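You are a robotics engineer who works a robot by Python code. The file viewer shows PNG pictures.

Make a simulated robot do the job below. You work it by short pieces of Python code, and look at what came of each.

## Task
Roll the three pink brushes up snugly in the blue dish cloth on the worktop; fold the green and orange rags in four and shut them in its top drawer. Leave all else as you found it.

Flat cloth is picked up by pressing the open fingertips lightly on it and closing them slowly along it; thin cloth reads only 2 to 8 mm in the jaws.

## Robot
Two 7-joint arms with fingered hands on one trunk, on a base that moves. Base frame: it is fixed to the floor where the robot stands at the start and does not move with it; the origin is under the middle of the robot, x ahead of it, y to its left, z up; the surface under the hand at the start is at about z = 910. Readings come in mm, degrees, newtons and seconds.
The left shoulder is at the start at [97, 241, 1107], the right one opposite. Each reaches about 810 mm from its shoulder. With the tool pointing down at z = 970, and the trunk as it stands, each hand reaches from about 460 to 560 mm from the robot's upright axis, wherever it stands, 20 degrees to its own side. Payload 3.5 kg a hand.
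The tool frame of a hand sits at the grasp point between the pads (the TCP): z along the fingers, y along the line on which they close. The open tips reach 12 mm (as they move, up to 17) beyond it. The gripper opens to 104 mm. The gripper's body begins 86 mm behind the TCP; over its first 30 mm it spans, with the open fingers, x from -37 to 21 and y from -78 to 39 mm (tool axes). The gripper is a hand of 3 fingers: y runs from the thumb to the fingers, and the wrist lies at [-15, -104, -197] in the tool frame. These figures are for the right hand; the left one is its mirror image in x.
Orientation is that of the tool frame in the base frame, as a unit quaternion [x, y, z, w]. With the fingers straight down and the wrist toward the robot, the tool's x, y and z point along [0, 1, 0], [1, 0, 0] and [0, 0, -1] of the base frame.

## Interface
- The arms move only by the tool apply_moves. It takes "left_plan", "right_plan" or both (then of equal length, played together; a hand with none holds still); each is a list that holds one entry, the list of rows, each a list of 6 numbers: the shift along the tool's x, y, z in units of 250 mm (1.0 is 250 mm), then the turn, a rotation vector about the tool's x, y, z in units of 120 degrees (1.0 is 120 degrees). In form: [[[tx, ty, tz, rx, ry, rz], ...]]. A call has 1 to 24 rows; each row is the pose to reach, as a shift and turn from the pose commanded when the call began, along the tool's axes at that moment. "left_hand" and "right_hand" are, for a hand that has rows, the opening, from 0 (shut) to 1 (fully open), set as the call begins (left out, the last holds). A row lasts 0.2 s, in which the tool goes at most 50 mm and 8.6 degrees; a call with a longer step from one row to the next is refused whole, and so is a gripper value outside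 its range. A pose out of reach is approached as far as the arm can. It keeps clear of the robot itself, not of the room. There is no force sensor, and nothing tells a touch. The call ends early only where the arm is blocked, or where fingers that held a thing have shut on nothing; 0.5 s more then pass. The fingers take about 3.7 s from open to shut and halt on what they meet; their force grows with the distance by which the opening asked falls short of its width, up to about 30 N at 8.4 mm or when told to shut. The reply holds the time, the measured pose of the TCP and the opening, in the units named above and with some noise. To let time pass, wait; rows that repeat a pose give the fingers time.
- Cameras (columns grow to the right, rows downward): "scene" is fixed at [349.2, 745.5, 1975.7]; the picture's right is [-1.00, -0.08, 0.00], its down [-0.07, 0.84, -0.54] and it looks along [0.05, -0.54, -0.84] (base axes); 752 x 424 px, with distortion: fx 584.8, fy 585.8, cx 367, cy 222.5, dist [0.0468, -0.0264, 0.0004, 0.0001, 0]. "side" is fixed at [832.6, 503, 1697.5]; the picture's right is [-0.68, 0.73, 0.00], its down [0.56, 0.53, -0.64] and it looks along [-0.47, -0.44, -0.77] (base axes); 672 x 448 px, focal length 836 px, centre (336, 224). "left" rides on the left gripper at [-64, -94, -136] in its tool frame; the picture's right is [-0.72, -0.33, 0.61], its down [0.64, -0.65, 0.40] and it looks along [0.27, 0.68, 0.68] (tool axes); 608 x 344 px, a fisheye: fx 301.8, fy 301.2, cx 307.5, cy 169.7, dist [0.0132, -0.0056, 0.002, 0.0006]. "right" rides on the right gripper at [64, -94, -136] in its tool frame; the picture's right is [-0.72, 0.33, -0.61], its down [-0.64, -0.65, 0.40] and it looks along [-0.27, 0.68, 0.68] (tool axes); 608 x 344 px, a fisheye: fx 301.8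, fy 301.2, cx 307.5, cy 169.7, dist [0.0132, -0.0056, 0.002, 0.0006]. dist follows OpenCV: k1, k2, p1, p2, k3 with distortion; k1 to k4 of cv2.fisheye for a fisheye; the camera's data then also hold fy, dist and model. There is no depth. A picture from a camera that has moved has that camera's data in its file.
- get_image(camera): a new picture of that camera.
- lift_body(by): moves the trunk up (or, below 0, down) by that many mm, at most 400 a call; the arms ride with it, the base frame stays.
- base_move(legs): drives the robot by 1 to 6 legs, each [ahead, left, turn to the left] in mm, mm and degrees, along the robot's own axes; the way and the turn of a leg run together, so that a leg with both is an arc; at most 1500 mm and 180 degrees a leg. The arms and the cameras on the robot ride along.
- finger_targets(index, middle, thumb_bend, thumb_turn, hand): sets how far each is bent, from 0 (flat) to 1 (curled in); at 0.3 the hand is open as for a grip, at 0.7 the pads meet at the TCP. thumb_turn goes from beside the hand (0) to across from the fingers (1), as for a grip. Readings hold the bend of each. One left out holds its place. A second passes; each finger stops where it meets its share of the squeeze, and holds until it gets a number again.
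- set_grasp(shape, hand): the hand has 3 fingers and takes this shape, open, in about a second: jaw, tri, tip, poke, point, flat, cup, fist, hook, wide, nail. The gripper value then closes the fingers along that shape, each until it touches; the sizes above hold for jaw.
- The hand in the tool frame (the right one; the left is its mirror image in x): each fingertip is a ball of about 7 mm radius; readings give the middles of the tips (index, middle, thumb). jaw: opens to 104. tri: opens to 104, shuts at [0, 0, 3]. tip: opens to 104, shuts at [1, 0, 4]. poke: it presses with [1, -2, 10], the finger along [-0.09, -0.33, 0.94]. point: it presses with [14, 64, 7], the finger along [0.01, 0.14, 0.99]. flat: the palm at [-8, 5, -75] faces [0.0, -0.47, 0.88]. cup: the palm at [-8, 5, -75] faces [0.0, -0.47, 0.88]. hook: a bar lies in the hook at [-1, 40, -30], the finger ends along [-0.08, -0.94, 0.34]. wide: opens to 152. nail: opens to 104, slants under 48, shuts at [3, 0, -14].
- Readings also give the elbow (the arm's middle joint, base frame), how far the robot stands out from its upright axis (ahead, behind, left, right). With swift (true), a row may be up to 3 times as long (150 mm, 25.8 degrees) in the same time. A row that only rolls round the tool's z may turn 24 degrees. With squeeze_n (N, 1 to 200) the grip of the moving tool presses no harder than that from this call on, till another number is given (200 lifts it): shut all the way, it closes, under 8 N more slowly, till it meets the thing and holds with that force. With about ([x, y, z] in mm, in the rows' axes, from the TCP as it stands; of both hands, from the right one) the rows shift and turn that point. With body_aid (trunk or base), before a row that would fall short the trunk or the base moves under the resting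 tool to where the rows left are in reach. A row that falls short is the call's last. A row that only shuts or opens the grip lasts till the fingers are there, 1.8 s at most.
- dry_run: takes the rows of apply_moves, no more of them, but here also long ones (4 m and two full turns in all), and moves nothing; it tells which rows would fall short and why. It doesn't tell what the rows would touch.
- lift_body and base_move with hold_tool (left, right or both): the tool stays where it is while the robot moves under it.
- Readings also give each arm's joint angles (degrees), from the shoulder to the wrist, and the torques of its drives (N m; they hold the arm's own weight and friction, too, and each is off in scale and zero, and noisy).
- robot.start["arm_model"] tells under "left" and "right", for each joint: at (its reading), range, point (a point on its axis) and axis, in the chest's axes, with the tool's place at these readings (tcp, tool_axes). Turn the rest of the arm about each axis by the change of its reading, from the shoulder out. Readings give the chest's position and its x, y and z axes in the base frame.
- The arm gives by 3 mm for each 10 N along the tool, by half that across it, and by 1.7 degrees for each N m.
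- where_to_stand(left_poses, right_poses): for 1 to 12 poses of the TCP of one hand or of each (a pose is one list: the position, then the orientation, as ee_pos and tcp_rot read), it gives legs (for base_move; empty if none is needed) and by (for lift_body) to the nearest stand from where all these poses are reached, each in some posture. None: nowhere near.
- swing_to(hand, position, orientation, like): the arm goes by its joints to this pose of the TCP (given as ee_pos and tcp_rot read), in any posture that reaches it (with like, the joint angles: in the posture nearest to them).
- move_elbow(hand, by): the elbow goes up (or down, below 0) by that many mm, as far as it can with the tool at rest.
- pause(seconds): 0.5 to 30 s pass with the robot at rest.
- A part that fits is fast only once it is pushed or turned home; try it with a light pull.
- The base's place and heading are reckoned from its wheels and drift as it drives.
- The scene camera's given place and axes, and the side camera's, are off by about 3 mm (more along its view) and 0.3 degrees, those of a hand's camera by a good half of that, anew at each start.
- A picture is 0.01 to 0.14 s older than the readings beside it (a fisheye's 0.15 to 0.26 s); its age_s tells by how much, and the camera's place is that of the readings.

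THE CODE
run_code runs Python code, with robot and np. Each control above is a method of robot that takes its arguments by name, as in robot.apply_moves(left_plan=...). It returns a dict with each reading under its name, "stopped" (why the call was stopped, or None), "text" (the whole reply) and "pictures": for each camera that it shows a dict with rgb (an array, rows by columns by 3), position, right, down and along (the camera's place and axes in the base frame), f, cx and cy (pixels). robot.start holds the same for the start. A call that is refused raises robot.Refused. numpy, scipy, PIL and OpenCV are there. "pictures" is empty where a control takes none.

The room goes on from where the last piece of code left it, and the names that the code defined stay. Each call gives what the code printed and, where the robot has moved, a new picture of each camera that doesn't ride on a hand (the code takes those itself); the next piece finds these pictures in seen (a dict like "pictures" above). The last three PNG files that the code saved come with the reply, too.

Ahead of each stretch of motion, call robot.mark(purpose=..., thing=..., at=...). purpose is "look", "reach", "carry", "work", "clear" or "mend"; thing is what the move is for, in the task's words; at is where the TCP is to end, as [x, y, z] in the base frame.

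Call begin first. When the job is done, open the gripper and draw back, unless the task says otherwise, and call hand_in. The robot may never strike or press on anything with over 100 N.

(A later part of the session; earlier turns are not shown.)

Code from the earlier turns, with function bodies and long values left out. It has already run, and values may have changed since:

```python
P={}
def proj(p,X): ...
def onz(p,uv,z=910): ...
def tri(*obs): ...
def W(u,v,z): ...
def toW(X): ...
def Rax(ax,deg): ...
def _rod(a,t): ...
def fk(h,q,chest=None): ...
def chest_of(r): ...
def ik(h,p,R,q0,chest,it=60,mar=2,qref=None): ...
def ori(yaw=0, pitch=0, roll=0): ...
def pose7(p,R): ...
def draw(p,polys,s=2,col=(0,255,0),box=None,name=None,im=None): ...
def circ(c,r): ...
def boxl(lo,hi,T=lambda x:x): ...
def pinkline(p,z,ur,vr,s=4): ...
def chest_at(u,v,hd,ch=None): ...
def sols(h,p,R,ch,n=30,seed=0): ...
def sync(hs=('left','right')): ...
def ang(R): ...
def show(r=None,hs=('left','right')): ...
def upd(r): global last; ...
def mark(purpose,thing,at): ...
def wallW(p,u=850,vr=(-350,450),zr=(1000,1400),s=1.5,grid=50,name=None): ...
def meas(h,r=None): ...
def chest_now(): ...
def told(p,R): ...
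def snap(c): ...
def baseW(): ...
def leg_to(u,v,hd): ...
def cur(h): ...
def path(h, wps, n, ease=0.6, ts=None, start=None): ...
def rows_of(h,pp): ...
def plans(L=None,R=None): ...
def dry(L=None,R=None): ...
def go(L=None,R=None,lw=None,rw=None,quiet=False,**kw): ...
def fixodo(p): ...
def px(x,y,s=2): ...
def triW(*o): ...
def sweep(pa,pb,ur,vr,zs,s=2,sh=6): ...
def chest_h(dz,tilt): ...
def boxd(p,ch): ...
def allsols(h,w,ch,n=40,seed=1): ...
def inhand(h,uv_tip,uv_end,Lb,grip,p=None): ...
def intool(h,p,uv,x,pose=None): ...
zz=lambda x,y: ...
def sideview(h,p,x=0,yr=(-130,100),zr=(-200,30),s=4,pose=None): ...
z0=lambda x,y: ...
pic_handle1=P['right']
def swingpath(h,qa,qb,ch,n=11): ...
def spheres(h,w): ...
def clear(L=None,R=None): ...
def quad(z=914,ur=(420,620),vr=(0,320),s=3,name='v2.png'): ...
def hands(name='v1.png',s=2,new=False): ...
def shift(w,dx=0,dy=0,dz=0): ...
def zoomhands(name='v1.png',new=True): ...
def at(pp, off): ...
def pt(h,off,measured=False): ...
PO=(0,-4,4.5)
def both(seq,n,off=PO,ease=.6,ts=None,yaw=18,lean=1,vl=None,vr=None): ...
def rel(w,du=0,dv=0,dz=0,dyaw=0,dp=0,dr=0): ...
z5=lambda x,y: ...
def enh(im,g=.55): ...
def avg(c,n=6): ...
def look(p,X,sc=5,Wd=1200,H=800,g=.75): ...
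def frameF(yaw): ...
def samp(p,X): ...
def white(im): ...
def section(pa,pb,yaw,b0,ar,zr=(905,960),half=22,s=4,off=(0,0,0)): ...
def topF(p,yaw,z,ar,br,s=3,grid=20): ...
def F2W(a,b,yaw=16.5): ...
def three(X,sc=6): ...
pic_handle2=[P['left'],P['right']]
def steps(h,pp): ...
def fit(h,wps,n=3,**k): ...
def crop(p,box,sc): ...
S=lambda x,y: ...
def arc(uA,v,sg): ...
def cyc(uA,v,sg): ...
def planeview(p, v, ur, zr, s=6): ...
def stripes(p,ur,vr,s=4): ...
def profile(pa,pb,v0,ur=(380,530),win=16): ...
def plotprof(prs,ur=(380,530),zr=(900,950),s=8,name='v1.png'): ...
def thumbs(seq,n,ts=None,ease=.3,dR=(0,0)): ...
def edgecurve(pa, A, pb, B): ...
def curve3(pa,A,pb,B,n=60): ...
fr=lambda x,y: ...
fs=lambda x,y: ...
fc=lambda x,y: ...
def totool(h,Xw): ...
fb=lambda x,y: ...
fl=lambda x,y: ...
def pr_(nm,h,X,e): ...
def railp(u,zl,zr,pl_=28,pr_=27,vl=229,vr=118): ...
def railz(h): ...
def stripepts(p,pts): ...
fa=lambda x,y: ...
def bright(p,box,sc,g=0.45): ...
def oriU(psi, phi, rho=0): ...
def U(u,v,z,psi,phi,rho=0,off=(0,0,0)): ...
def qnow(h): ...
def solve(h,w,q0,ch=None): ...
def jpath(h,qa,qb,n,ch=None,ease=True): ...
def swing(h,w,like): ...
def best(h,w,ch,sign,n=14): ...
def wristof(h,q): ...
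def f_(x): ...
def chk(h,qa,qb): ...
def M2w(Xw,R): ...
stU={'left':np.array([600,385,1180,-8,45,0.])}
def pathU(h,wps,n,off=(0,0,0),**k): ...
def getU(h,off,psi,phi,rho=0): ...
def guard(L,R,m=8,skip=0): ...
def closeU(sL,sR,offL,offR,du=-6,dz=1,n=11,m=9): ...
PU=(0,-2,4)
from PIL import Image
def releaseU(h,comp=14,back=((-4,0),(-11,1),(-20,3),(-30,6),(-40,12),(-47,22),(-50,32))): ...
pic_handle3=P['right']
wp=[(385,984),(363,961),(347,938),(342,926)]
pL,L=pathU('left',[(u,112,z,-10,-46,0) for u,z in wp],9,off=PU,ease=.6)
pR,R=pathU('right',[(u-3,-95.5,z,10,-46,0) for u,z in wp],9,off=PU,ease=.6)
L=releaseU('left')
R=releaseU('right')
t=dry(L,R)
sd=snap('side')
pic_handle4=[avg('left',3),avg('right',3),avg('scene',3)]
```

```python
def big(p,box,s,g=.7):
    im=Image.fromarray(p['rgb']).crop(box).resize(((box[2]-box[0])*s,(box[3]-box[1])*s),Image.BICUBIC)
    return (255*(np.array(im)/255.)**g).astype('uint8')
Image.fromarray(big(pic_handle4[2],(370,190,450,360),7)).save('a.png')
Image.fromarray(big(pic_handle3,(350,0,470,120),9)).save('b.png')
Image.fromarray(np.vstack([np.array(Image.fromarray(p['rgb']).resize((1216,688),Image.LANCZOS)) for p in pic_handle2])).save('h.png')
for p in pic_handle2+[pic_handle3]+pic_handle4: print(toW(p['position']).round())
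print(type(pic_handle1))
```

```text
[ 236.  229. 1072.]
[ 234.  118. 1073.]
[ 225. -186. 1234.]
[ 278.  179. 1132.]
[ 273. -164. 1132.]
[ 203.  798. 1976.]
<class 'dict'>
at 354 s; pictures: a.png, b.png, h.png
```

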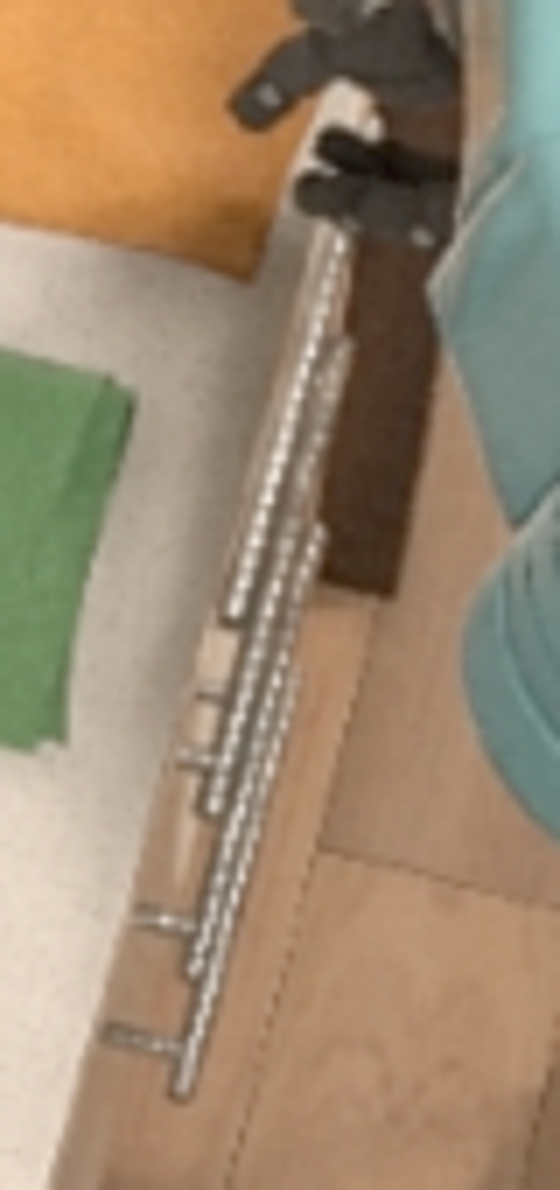

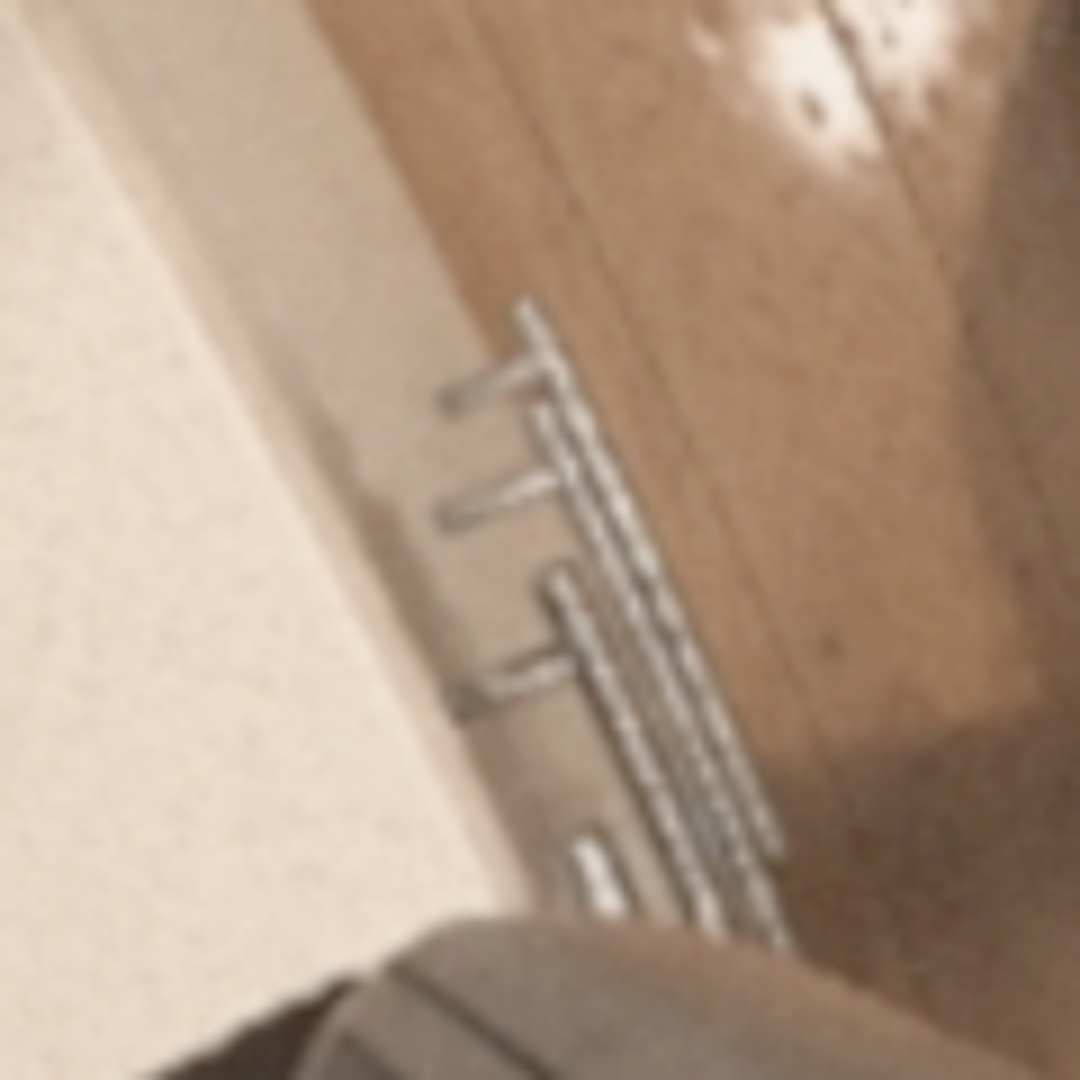

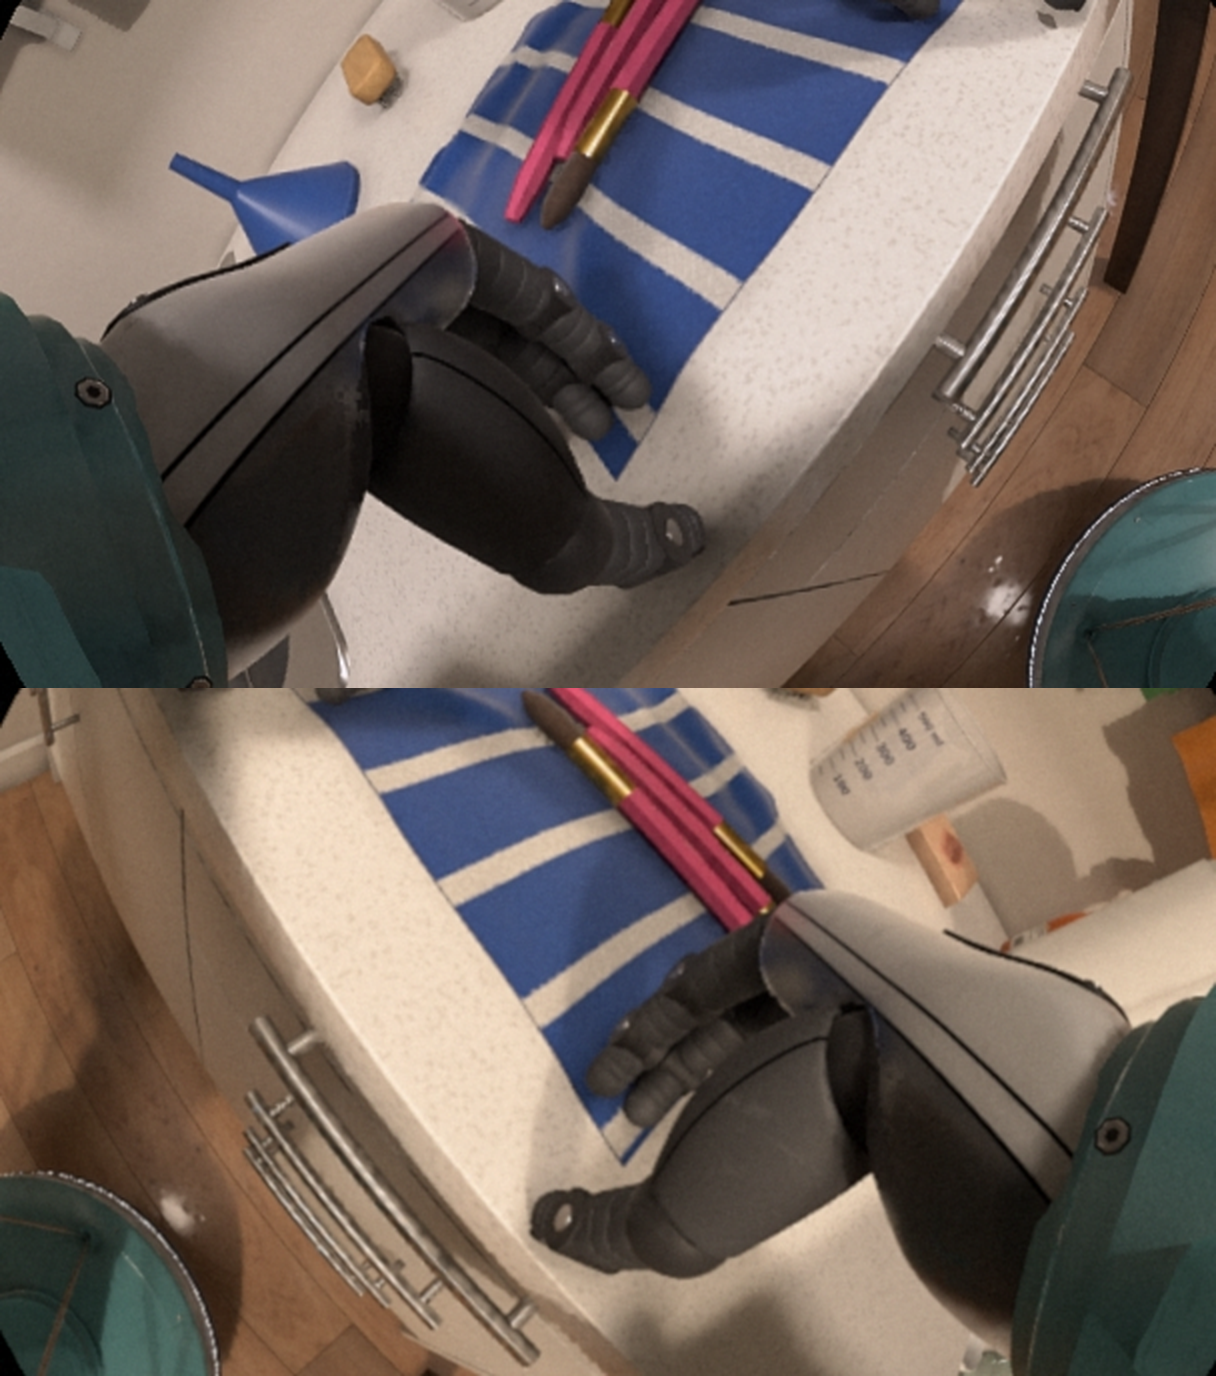

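```python
a,b=pic_handle2
def c9(x,y,x0,y0,s): return (x0+(x+.5)/s-.5,y0+(y+.5)/s-.5)
print('left end',triW((a,px(945,397)),(b,px(258,1019-688))), triW((a,px(945,397)),(b,px(258,1019-688)),(pic_handle4[2],c9(232,622,370,190,7))))
print('right end',triW((a,px(1122,72)),(b,px(533,1359-688))))
print('left post on bar',triW((a,px(968,358)),(b,px(282,1051-688))))
print('right post base',triW((a,px(1084,88)),(b,px(532,1300-688))))
print('2nd left end',triW((a,px(962,452)),(b,px(251,1094-688))))
print('2nd left post base',triW((a,px(952,405)),(b,px(291,1099-688))))
print('seam top',triW((a,px(730,603)),(b,px(181,812-688))))
print('left cam4 end',toW(onz(pic_handle4[0],px(766,238),815)))
print('3: right end',toW(onz(pic_handle3,c9(580,838,350,0,9),815)))
Image.fromarray(np.array(wallW(a,312,(-250,450),(600,920),2))).save('a.png')
Image.fromarray(np.array(wallW(b,312,(-250,450),(600,920),2))).save('b.png')
```

```text
left end (array([291.9, 190. , 806.2]), [1.8, 1.8]) (array([291.4, 190.2, 805.6]), [1.2, 2.4, 1.2])
right end (array([292.6, -10.4, 806.7]), [0.8, 0.8])
left post on bar (array([292.2, 170.9, 810.6]), [1.6, 1.6])
right post base (array([309.5,  12.4, 809.7]), [3.1, 3.1])
2nd left end (array([292.2, 190.6, 649.1]), [2.6, 2.6])
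2nd left post base (array([313.4, 170.3, 659.7]), [0.7, 0.7])
seam top (array([323.2, 339.6, 760.2]), [2.6, 2.6])
left cam4 end [283.9 186.1 815. ]
3: right end [286.9 -13.7 815. ]
at 354 s; pictures: a.png, b.png
```

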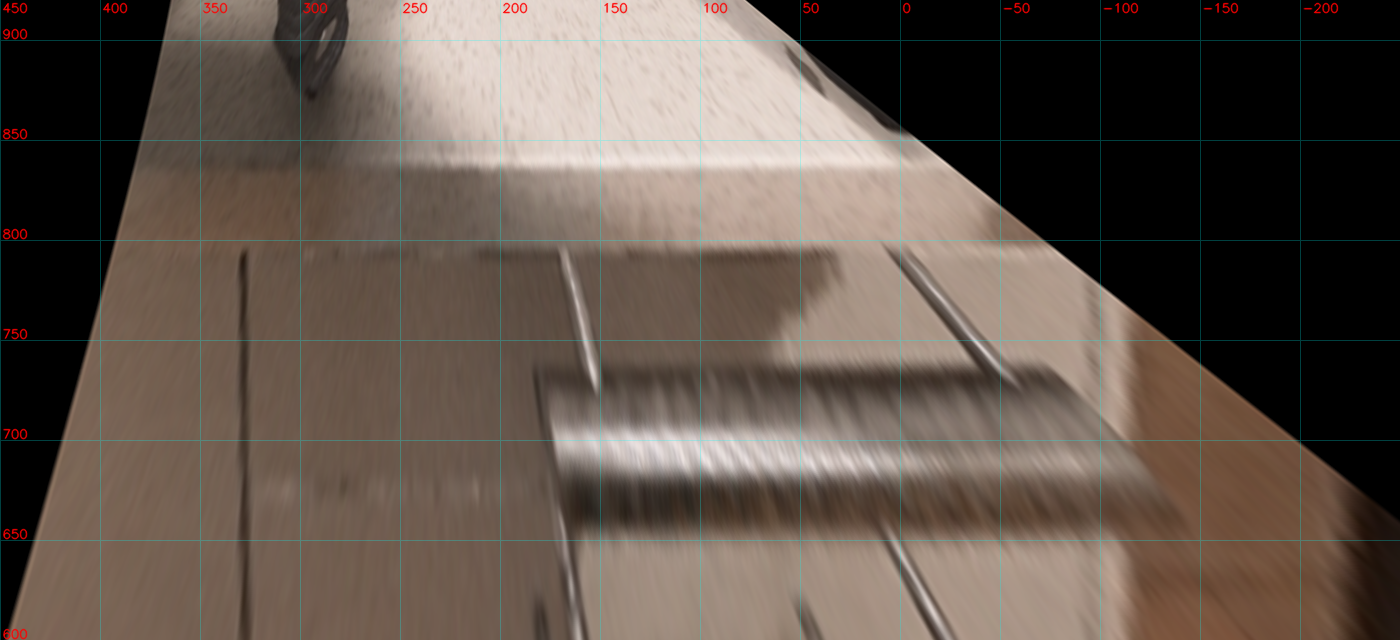

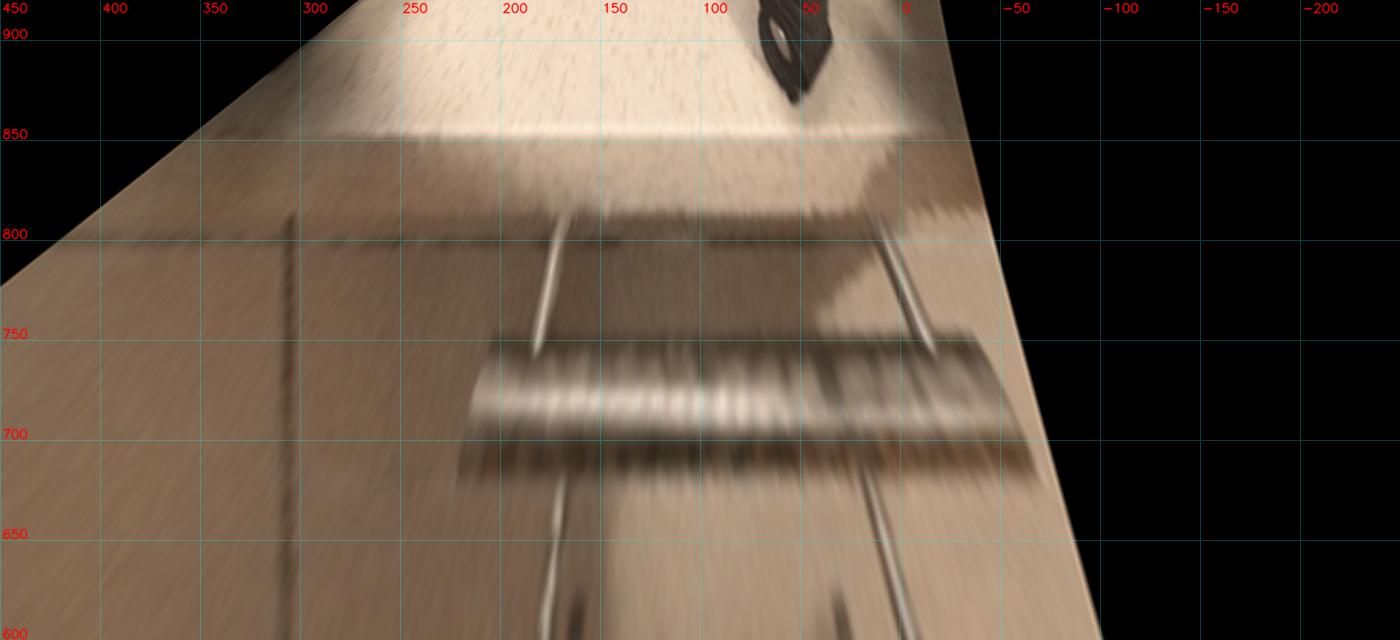

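```python
print(cur('left'))
L=path('left',[(325,5,988,222,-23,0),(356,-102,968,266,-3,-1),(357,-106,938,270,-1,-1)],21,ts=np.array([4.3,8.3,10]),ease=.3)
stU['right']=getU('right',PU,10,-46)
pR,R=pathU('right',[(250,-190,972,12,-42,0),(215,-255,950,14,-35,0)],21,off=PU,ts=np.array([4,10]),ease=.4)
print(steps('left',L),steps('right',R)); guard(L,R,m=20); t=dry(L,R); assert 'every row' in t['text'] and steps('left',L)[1]<8.55
mark('reach','orange rag',W(357,-106,920.5))
go(L,R,lw=32,rw=36); stU['right']=pR[-1]
sc=snap('scene'); sd=snap('side')
Image.fromarray(sd['rgb']).resize((1344,896),Image.LANCZOS).save('b.png')
hands('h.png',new=True)
quad(912,(260,500),(-190,130),2.5)
```

```text
[292.8 111.  969.2 170.  -44.    0. ]
(np.float64(19.8675506646172), np.float64(8.236107755658592)) (np.float64(13.139833032507772), np.float64(0.6868957986504138))
clear {'hands': (84, 1, (2, 2))}
DRY: right hand would fall short: row 17, 18, 19, 20, 21 (row 17: joint 4 at its end (1 is at the shoulder); short by 7.0 mm and 1.0 degrees; the last pose is in reach with the trunk moved by 100.0 mm; with body_aid the robot looks for a place from which the rows are in reach)
left fingertips at the last pose, as now bent (base frame): [[326.0, -178.0, 934.0], [342.0, -181.0, 933.0], [338.0, -149.0, 935.0]]
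right fingertips at the last pose, as now bent (base frame): [[158.0, -291.0, 936.0], [157.0, -274.0, 936.0], [175.0, -284.0, 963.0]]
Traceback (most recent call last):
  File "code212", line 6, in <module>
    print(steps('left',L),steps('right',R)); guard(L,R,m=20); t=dry(L,R); assert 'every row' in t['text'] and steps('left',L)[1]<8.55
                                                                                 ^^^^^^^^^^^^^^^^^^^^^^^^^^^^^^^^^^^^^^^^^^^^^^^^^^^^
AssertionError
at 354 s; pictures: scene, side
```

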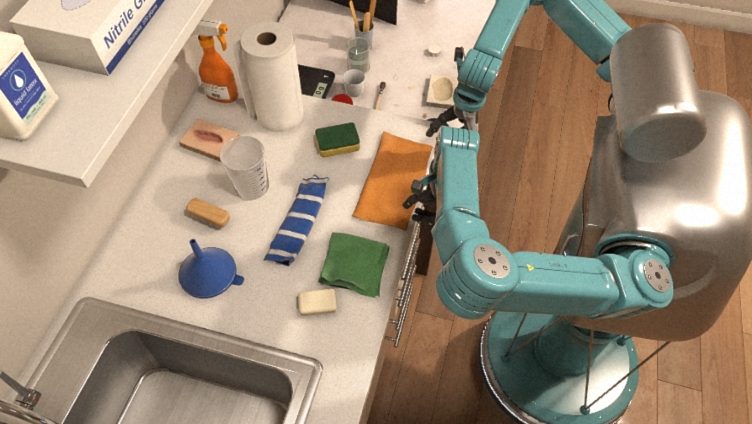

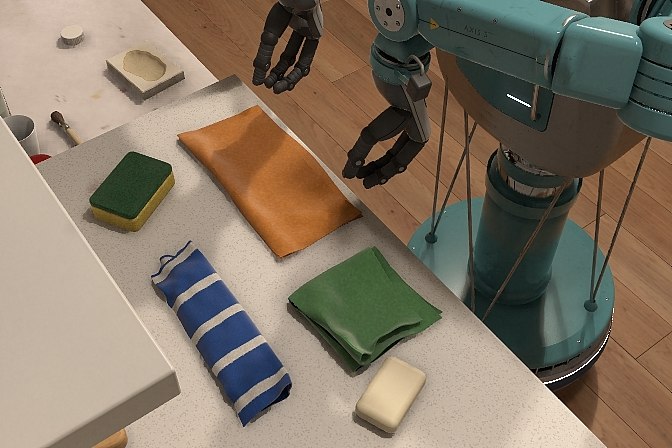

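```python
pR,R=pathU('right',[(275,-190,975,12,-43,0),(262,-250,960,14,-38,0)],21,off=PU,ts=np.array([4,10]),ease=.4)
guard(L,R,m=20); t=dry(L,R); assert 'every row' in t['text']
mark('reach','orange rag',W(357,-106,920.5))
go(L,R,lw=32,rw=36); stU['right']=pR[-1]
sc=snap('scene'); sd=snap('side')
Image.fromarray(sd['rgb']).resize((1344,896),Image.LANCZOS).save('b.png')
hands('h.png',new=True)
quad(912,(260,500),(-190,130),2.5)
```

```text
clear {'hands': (84, 1, (2, 2))}
DRY: every row is in reach
left fingertips at the last pose, as now bent (base frame): [[326.0, -178.0, 934.0], [342.0, -181.0, 933.0], [338.0, -149.0, 935.0]]
right fingertips at the last pose, as now bent (base frame): [[205.0, -295.0, 946.0], [204.0, -278.0, 946.0], [223.0, -288.0, 972.0]]
t 358.8 stopped: None base [-183.1, 55.5, -10.7] chest [-110.4, 39.0, 1112.2] [0.9586, -0.1869, -0.2148]
  left W [ 357.1 -105.7  937.7] ypr [-89.8  -1.3  -0.9] err [ 0.1  0.3 -0.3] w 32.1 q [109.0, -1.4, -96.0, 56.2, 120.9, -59.6, -38.4] elb [ 203.2  221.  1139. ]
     tips [[-5.7, 23.5, 3.5], [10.6, 22.7, 3.6], [0.5, -23.9, 2.4]] bend [0.58, 0.58, 0.58, 1.0] tq [15.33, -0.45, 5.08, -0.19, 0.29, 0.4, 0.07]
  right W [ 257.7 -250.5  961.1] ypr [-166.3  -52.1    0.1] err [-0.   0.5  0.2] w 33.9 q [133.0, 67.7, -110.7, 135.7, 91.4, -78.3, -126.8] elb [  26.8 -492.7 1170. ]
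     tips [[5.7, 24.6, 4.3], [-11.6, 24.5, 5.0], [0.1, -25.7, 3.4]] bend [0.56, 0.56, 0.57, 1.0] tq [7.38, -2.66, 5.08, 0.08, -0.25, 0.12, 0.07]
at 359 s; pictures: scene, side, b.png, h.png, v2.png
```

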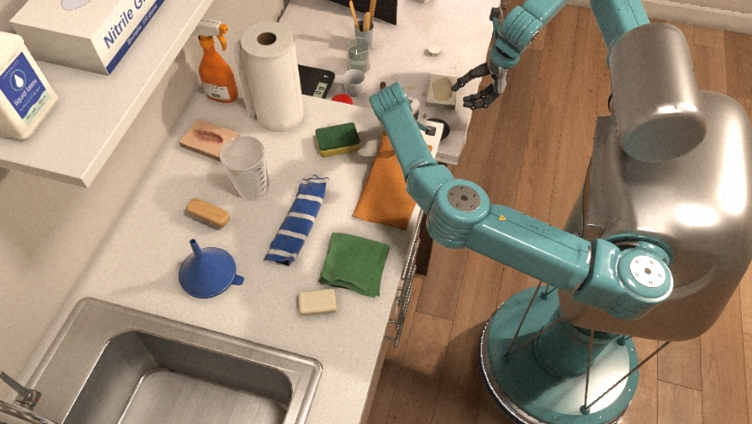

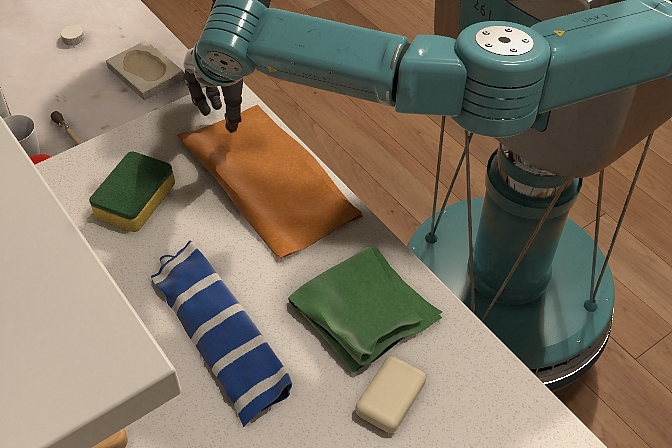

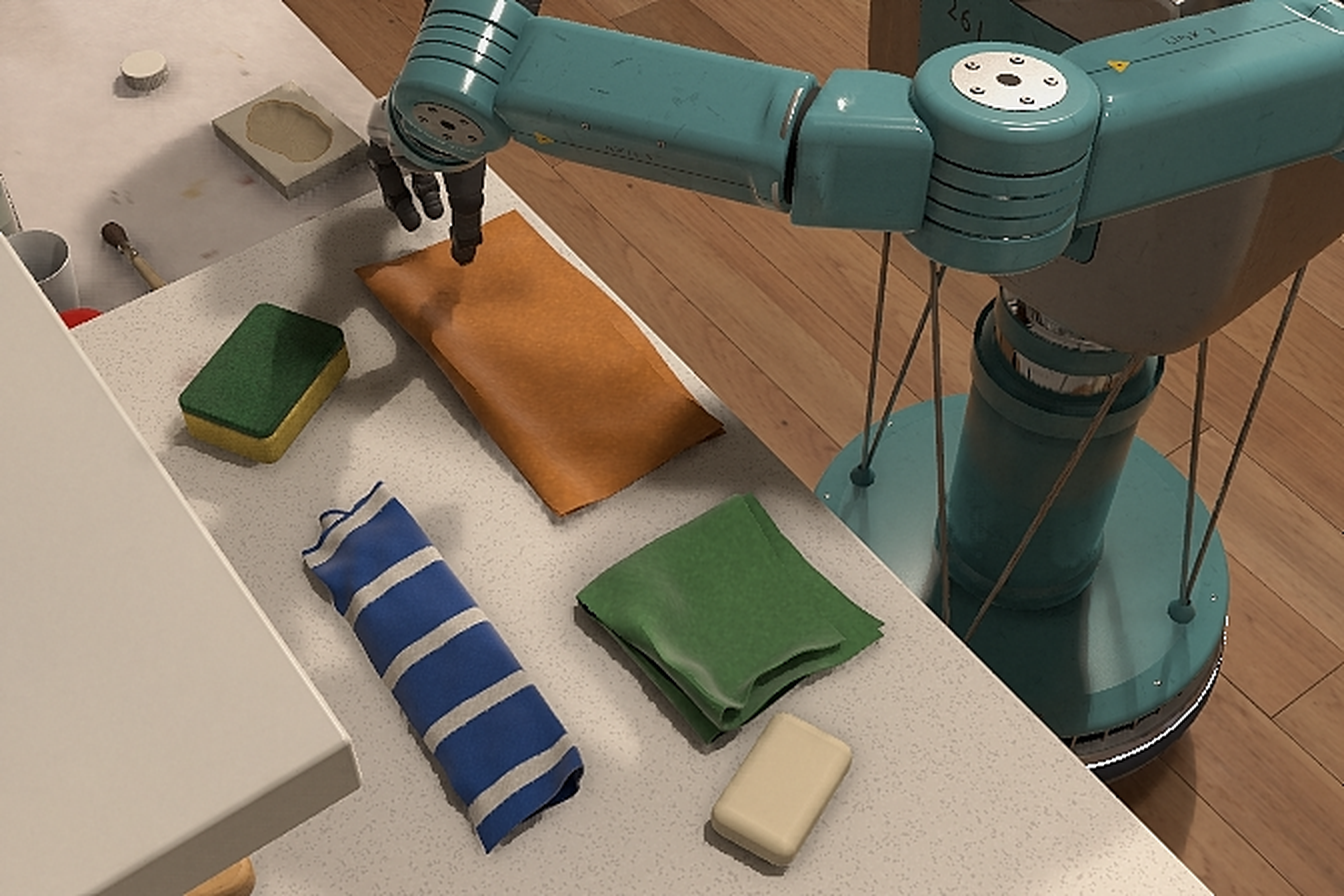

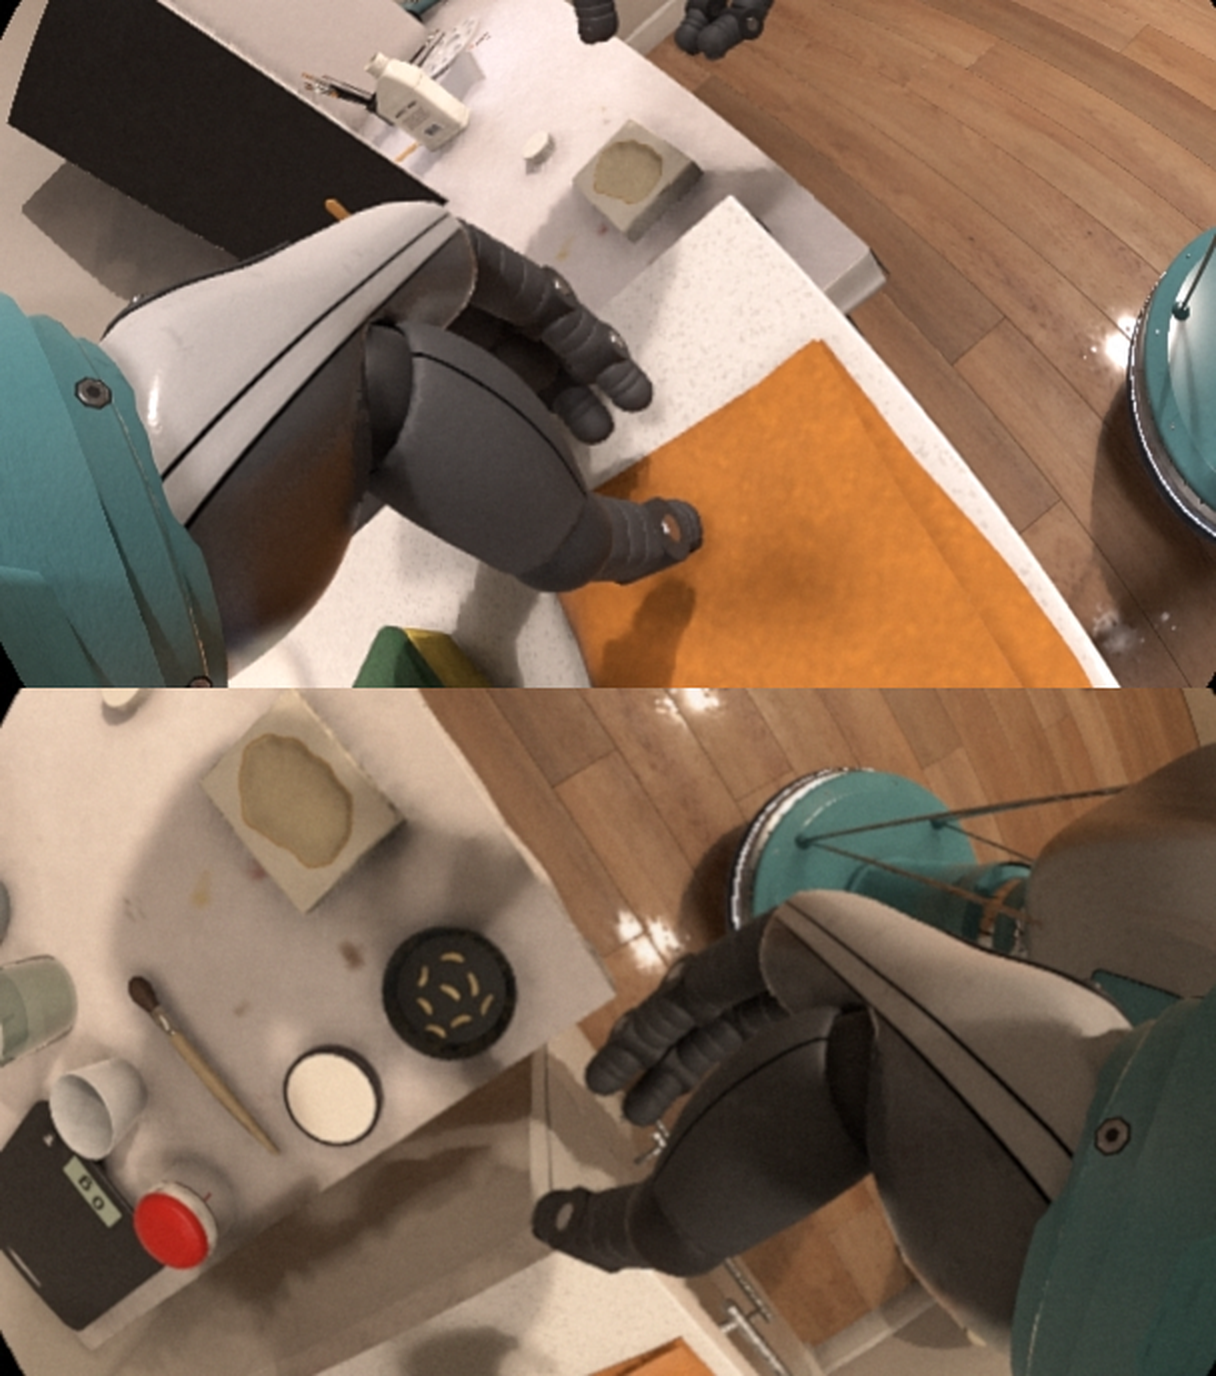

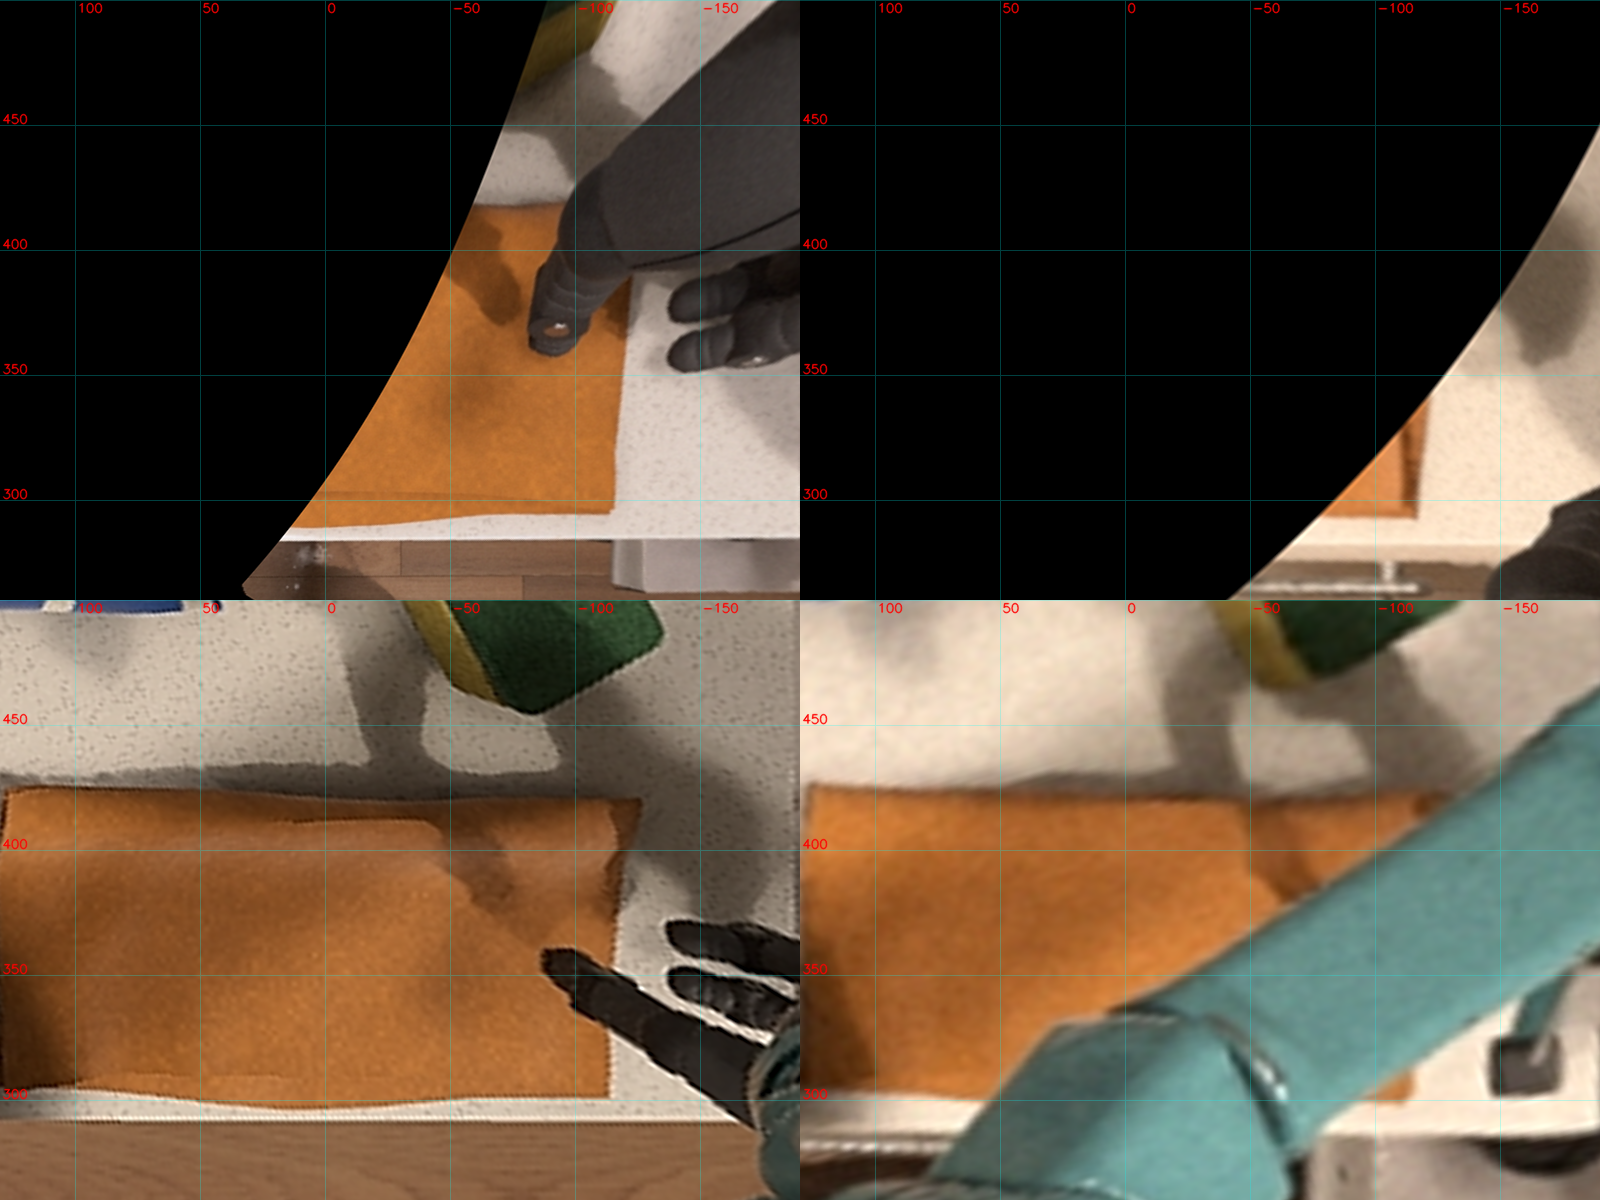

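```python
pic_handle5=P['right']
L=path('left',[(357,-106,920.3,-90,-1,-1)],4,ease=.7)
go(L,None)
w=cur('left')
L=np.array([shift(w,0,-d,0) for d in [2.3,4.6,7,9.3,11.6,14,16,17,17]])
mark('work','orange rag',W(*L[-1][:3]))
go(L,None,lw=0,squeeze_n=14)
L=path('left',[(357,-86,952,-90,0,0)],4,ease=.5)
go(L,None)
sc=snap('scene'); sd=snap('side')
Image.fromarray(sd['rgb']).resize((1344,896),Image.LANCZOS).save('b.png')
hands('h.png',new=True)
```

```text
t 360.0 stopped: None base [-183.1, 55.5, -10.7] chest [-110.8, 39.1, 1112.3] [0.9587, -0.1869, -0.2144]
  left W [ 357.  -105.9  922.4] ypr [-89.8  -1.2  -0.9] err [-0.   0.1  2.1] w 32.1 q [107.2, -1.4, -96.2, 56.4, 119.8, -58.4, -38.7] elb [ 204.2  221.2 1130. ]
     tips [[-5.7, 23.5, 3.5], [10.6, 22.7, 3.6], [-0.2, -24.6, 3.2]] bend [0.58, 0.58, 0.58, 1.0] tq [13.46, -1.74, 3.74, -0.32, 0.07, 0.07, 0.0]
t 362.1 stopped: None base [-183.1, 55.5, -10.7] chest [-110.8, 39.0, 1112.2] [0.9587, -0.1869, -0.2144]
  left W [356.4 -89.7 923.4] ypr [-89.9  -1.1  -0.8] err [-0.6 -0.7  2.8] w 0.0 q [107.4, 2.1, -95.9, 60.5, 119.1, -58.1, -38.2] elb [ 205.9  238.8 1131. ]
     tips [[-6.4, 6.1, 4.6], [11.1, 5.2, 4.2], [0.1, -8.6, 4.6]] bend [0.68, 0.7, 0.7, 1.0] tq [12.32, -0.84, 3.67, -0.32, -0.08, -0.04, -0.05]
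t 363.3 stopped: None base [-183.1, 55.5, -10.7] chest [-110.5, 38.9, 1112.2] [0.9586, -0.1869, -0.2148]
  left W [356.6 -85.6 951.5] ypr [-89.9  -0.1   0.1] err [-0.4  0.4 -0.5] w 0.0 q [109.6, 4.0, -93.9, 62.9, 118.9, -59.2, -36.9] elb [ 205.   248.8 1144. ]
     tips [[-9.8, 4.0, 3.4], [11.9, 5.1, 3.2], [1.1, -7.7, 3.5]] bend [0.7, 0.71, 0.7, 1.0] tq [15.57, -0.47, 5.67, -0.09, 0.36, 0.3, 0.06]
at 363 s; pictures: scene, side, b.png, h.png
```

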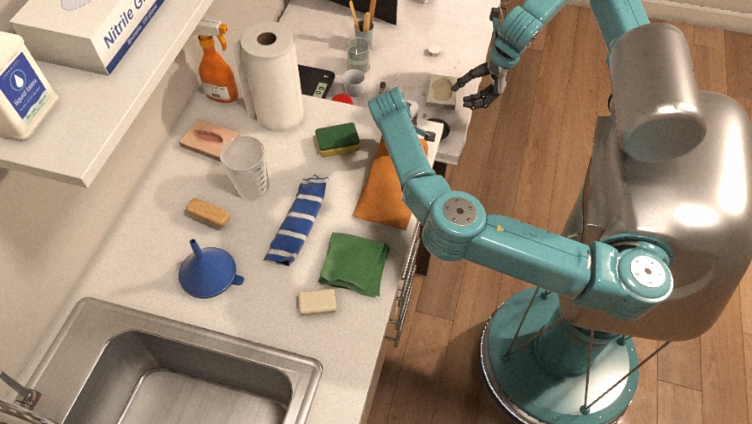

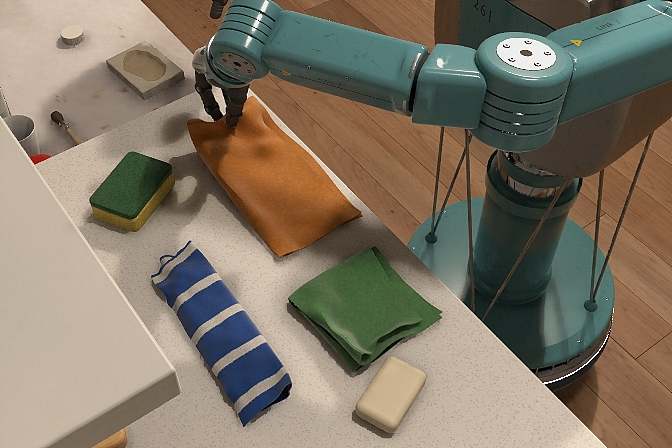

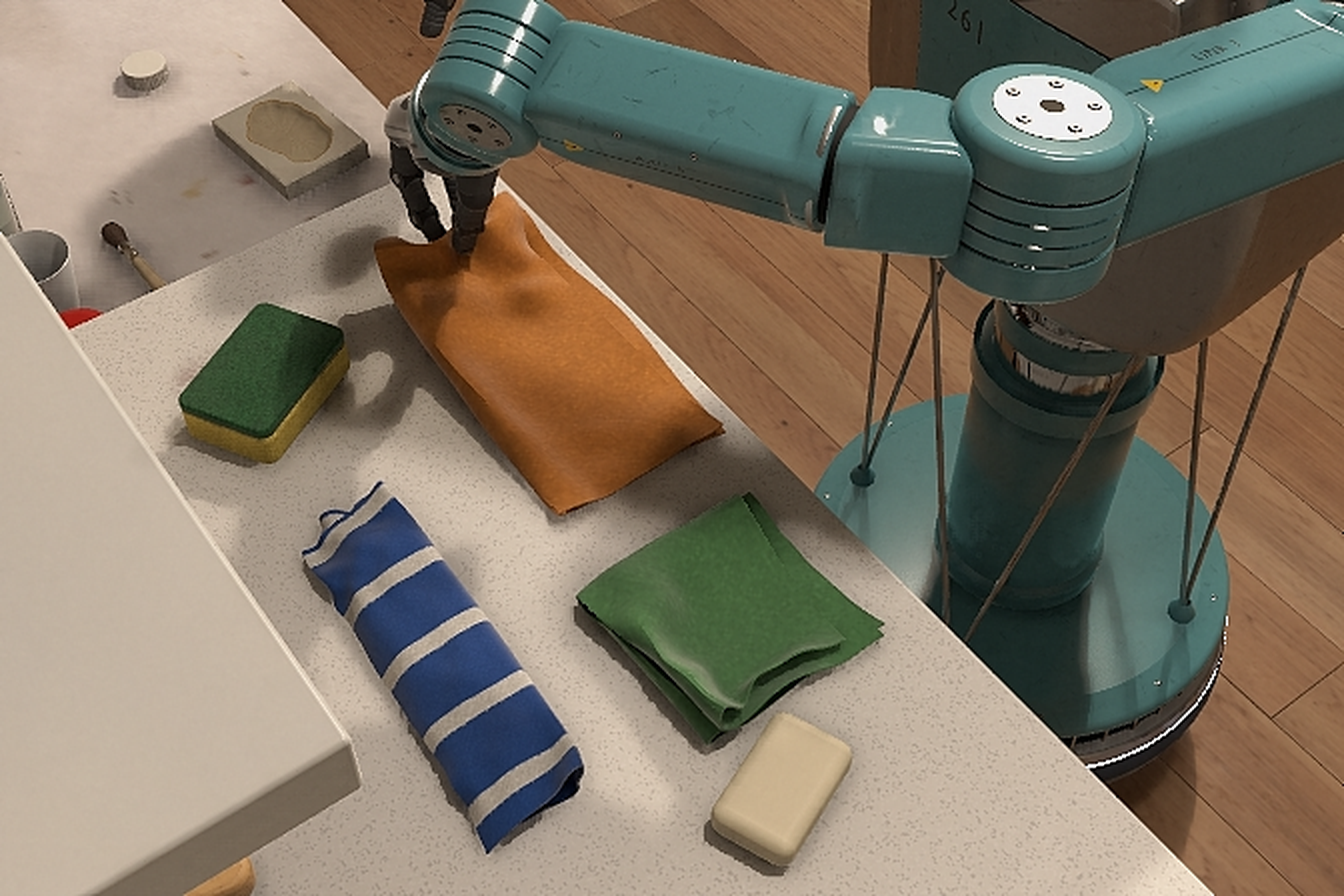

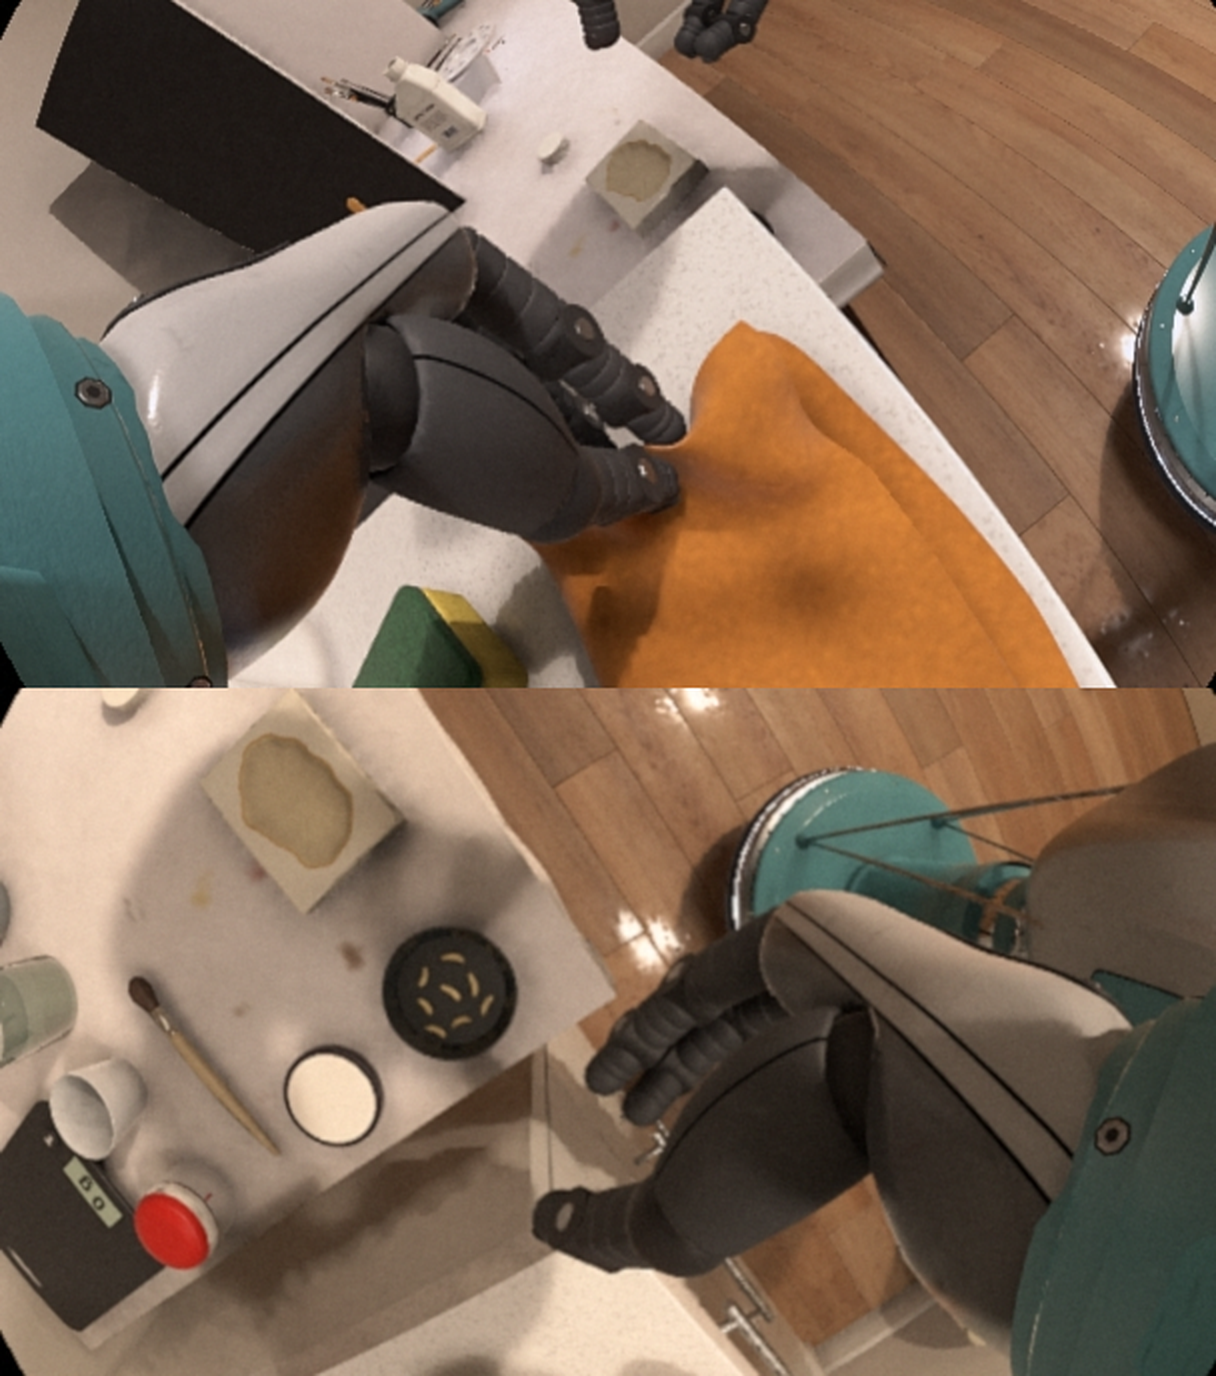

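```python
st=pt('left',PO)
pp=path('left',[(357,-52,978,-90,4,0),(358,-7,998,-90,11,0),(359,33,994,-90,19,0),(360,66,974,-90,23,0),(360,88,943,-90,26,0)],14,start=st,ease=.5)
L=at(pp,PO); guard(L,None); print(steps('left',L)); t=dry(L,None); assert 'every row' in t['text']
mark('work','orange rag',W(*L[-1][:3]))
go(L,None)
sc=snap('scene'); sd=snap('side')
Image.fromarray(sd['rgb']).crop((170,100,410,340)).resize((1200,1200),Image.LANCZOS).save('b.png')
hands('h.png',new=True)
quad(914,(260,500),(-70,250),2.5)
```

```text
clear {'hands': (134, 0, (8, 10))}
(np.float64(19.855672289099864), np.float64(4.109391495578736))
DRY: every row is in reach
left fingertips at the last pose, as now bent (base frame): [[363.0, 21.0, 946.0], [384.0, 15.0, 947.0], [376.0, 29.0, 942.0]]
t 366.6 stopped: None base [-183.1, 55.5, -10.7] chest [-110.5, 38.9, 1112.2] [0.9586, -0.1869, -0.2147]
  left W [359.7  86.6 948.6] ypr [-89.9  25.9  -0.3] err [-0.3  0.2 -0.2] w 0.0 q [90.6, 40.8, -76.5, 82.6, 134.0, -57.2, -64.1] elb [ 148.6  432.5 1064. ]
     tips [[-10.0, 3.9, 4.4], [11.9, 5.1, 3.2], [1.1, -7.7, 3.5]] bend [0.7, 0.7, 0.7, 1.0] tq [13.24, -0.4, 6.03, 1.49, 0.55, 0.36, 0.09]
at 367 s; pictures: scene, side, b.png, h.png, v2.png
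```

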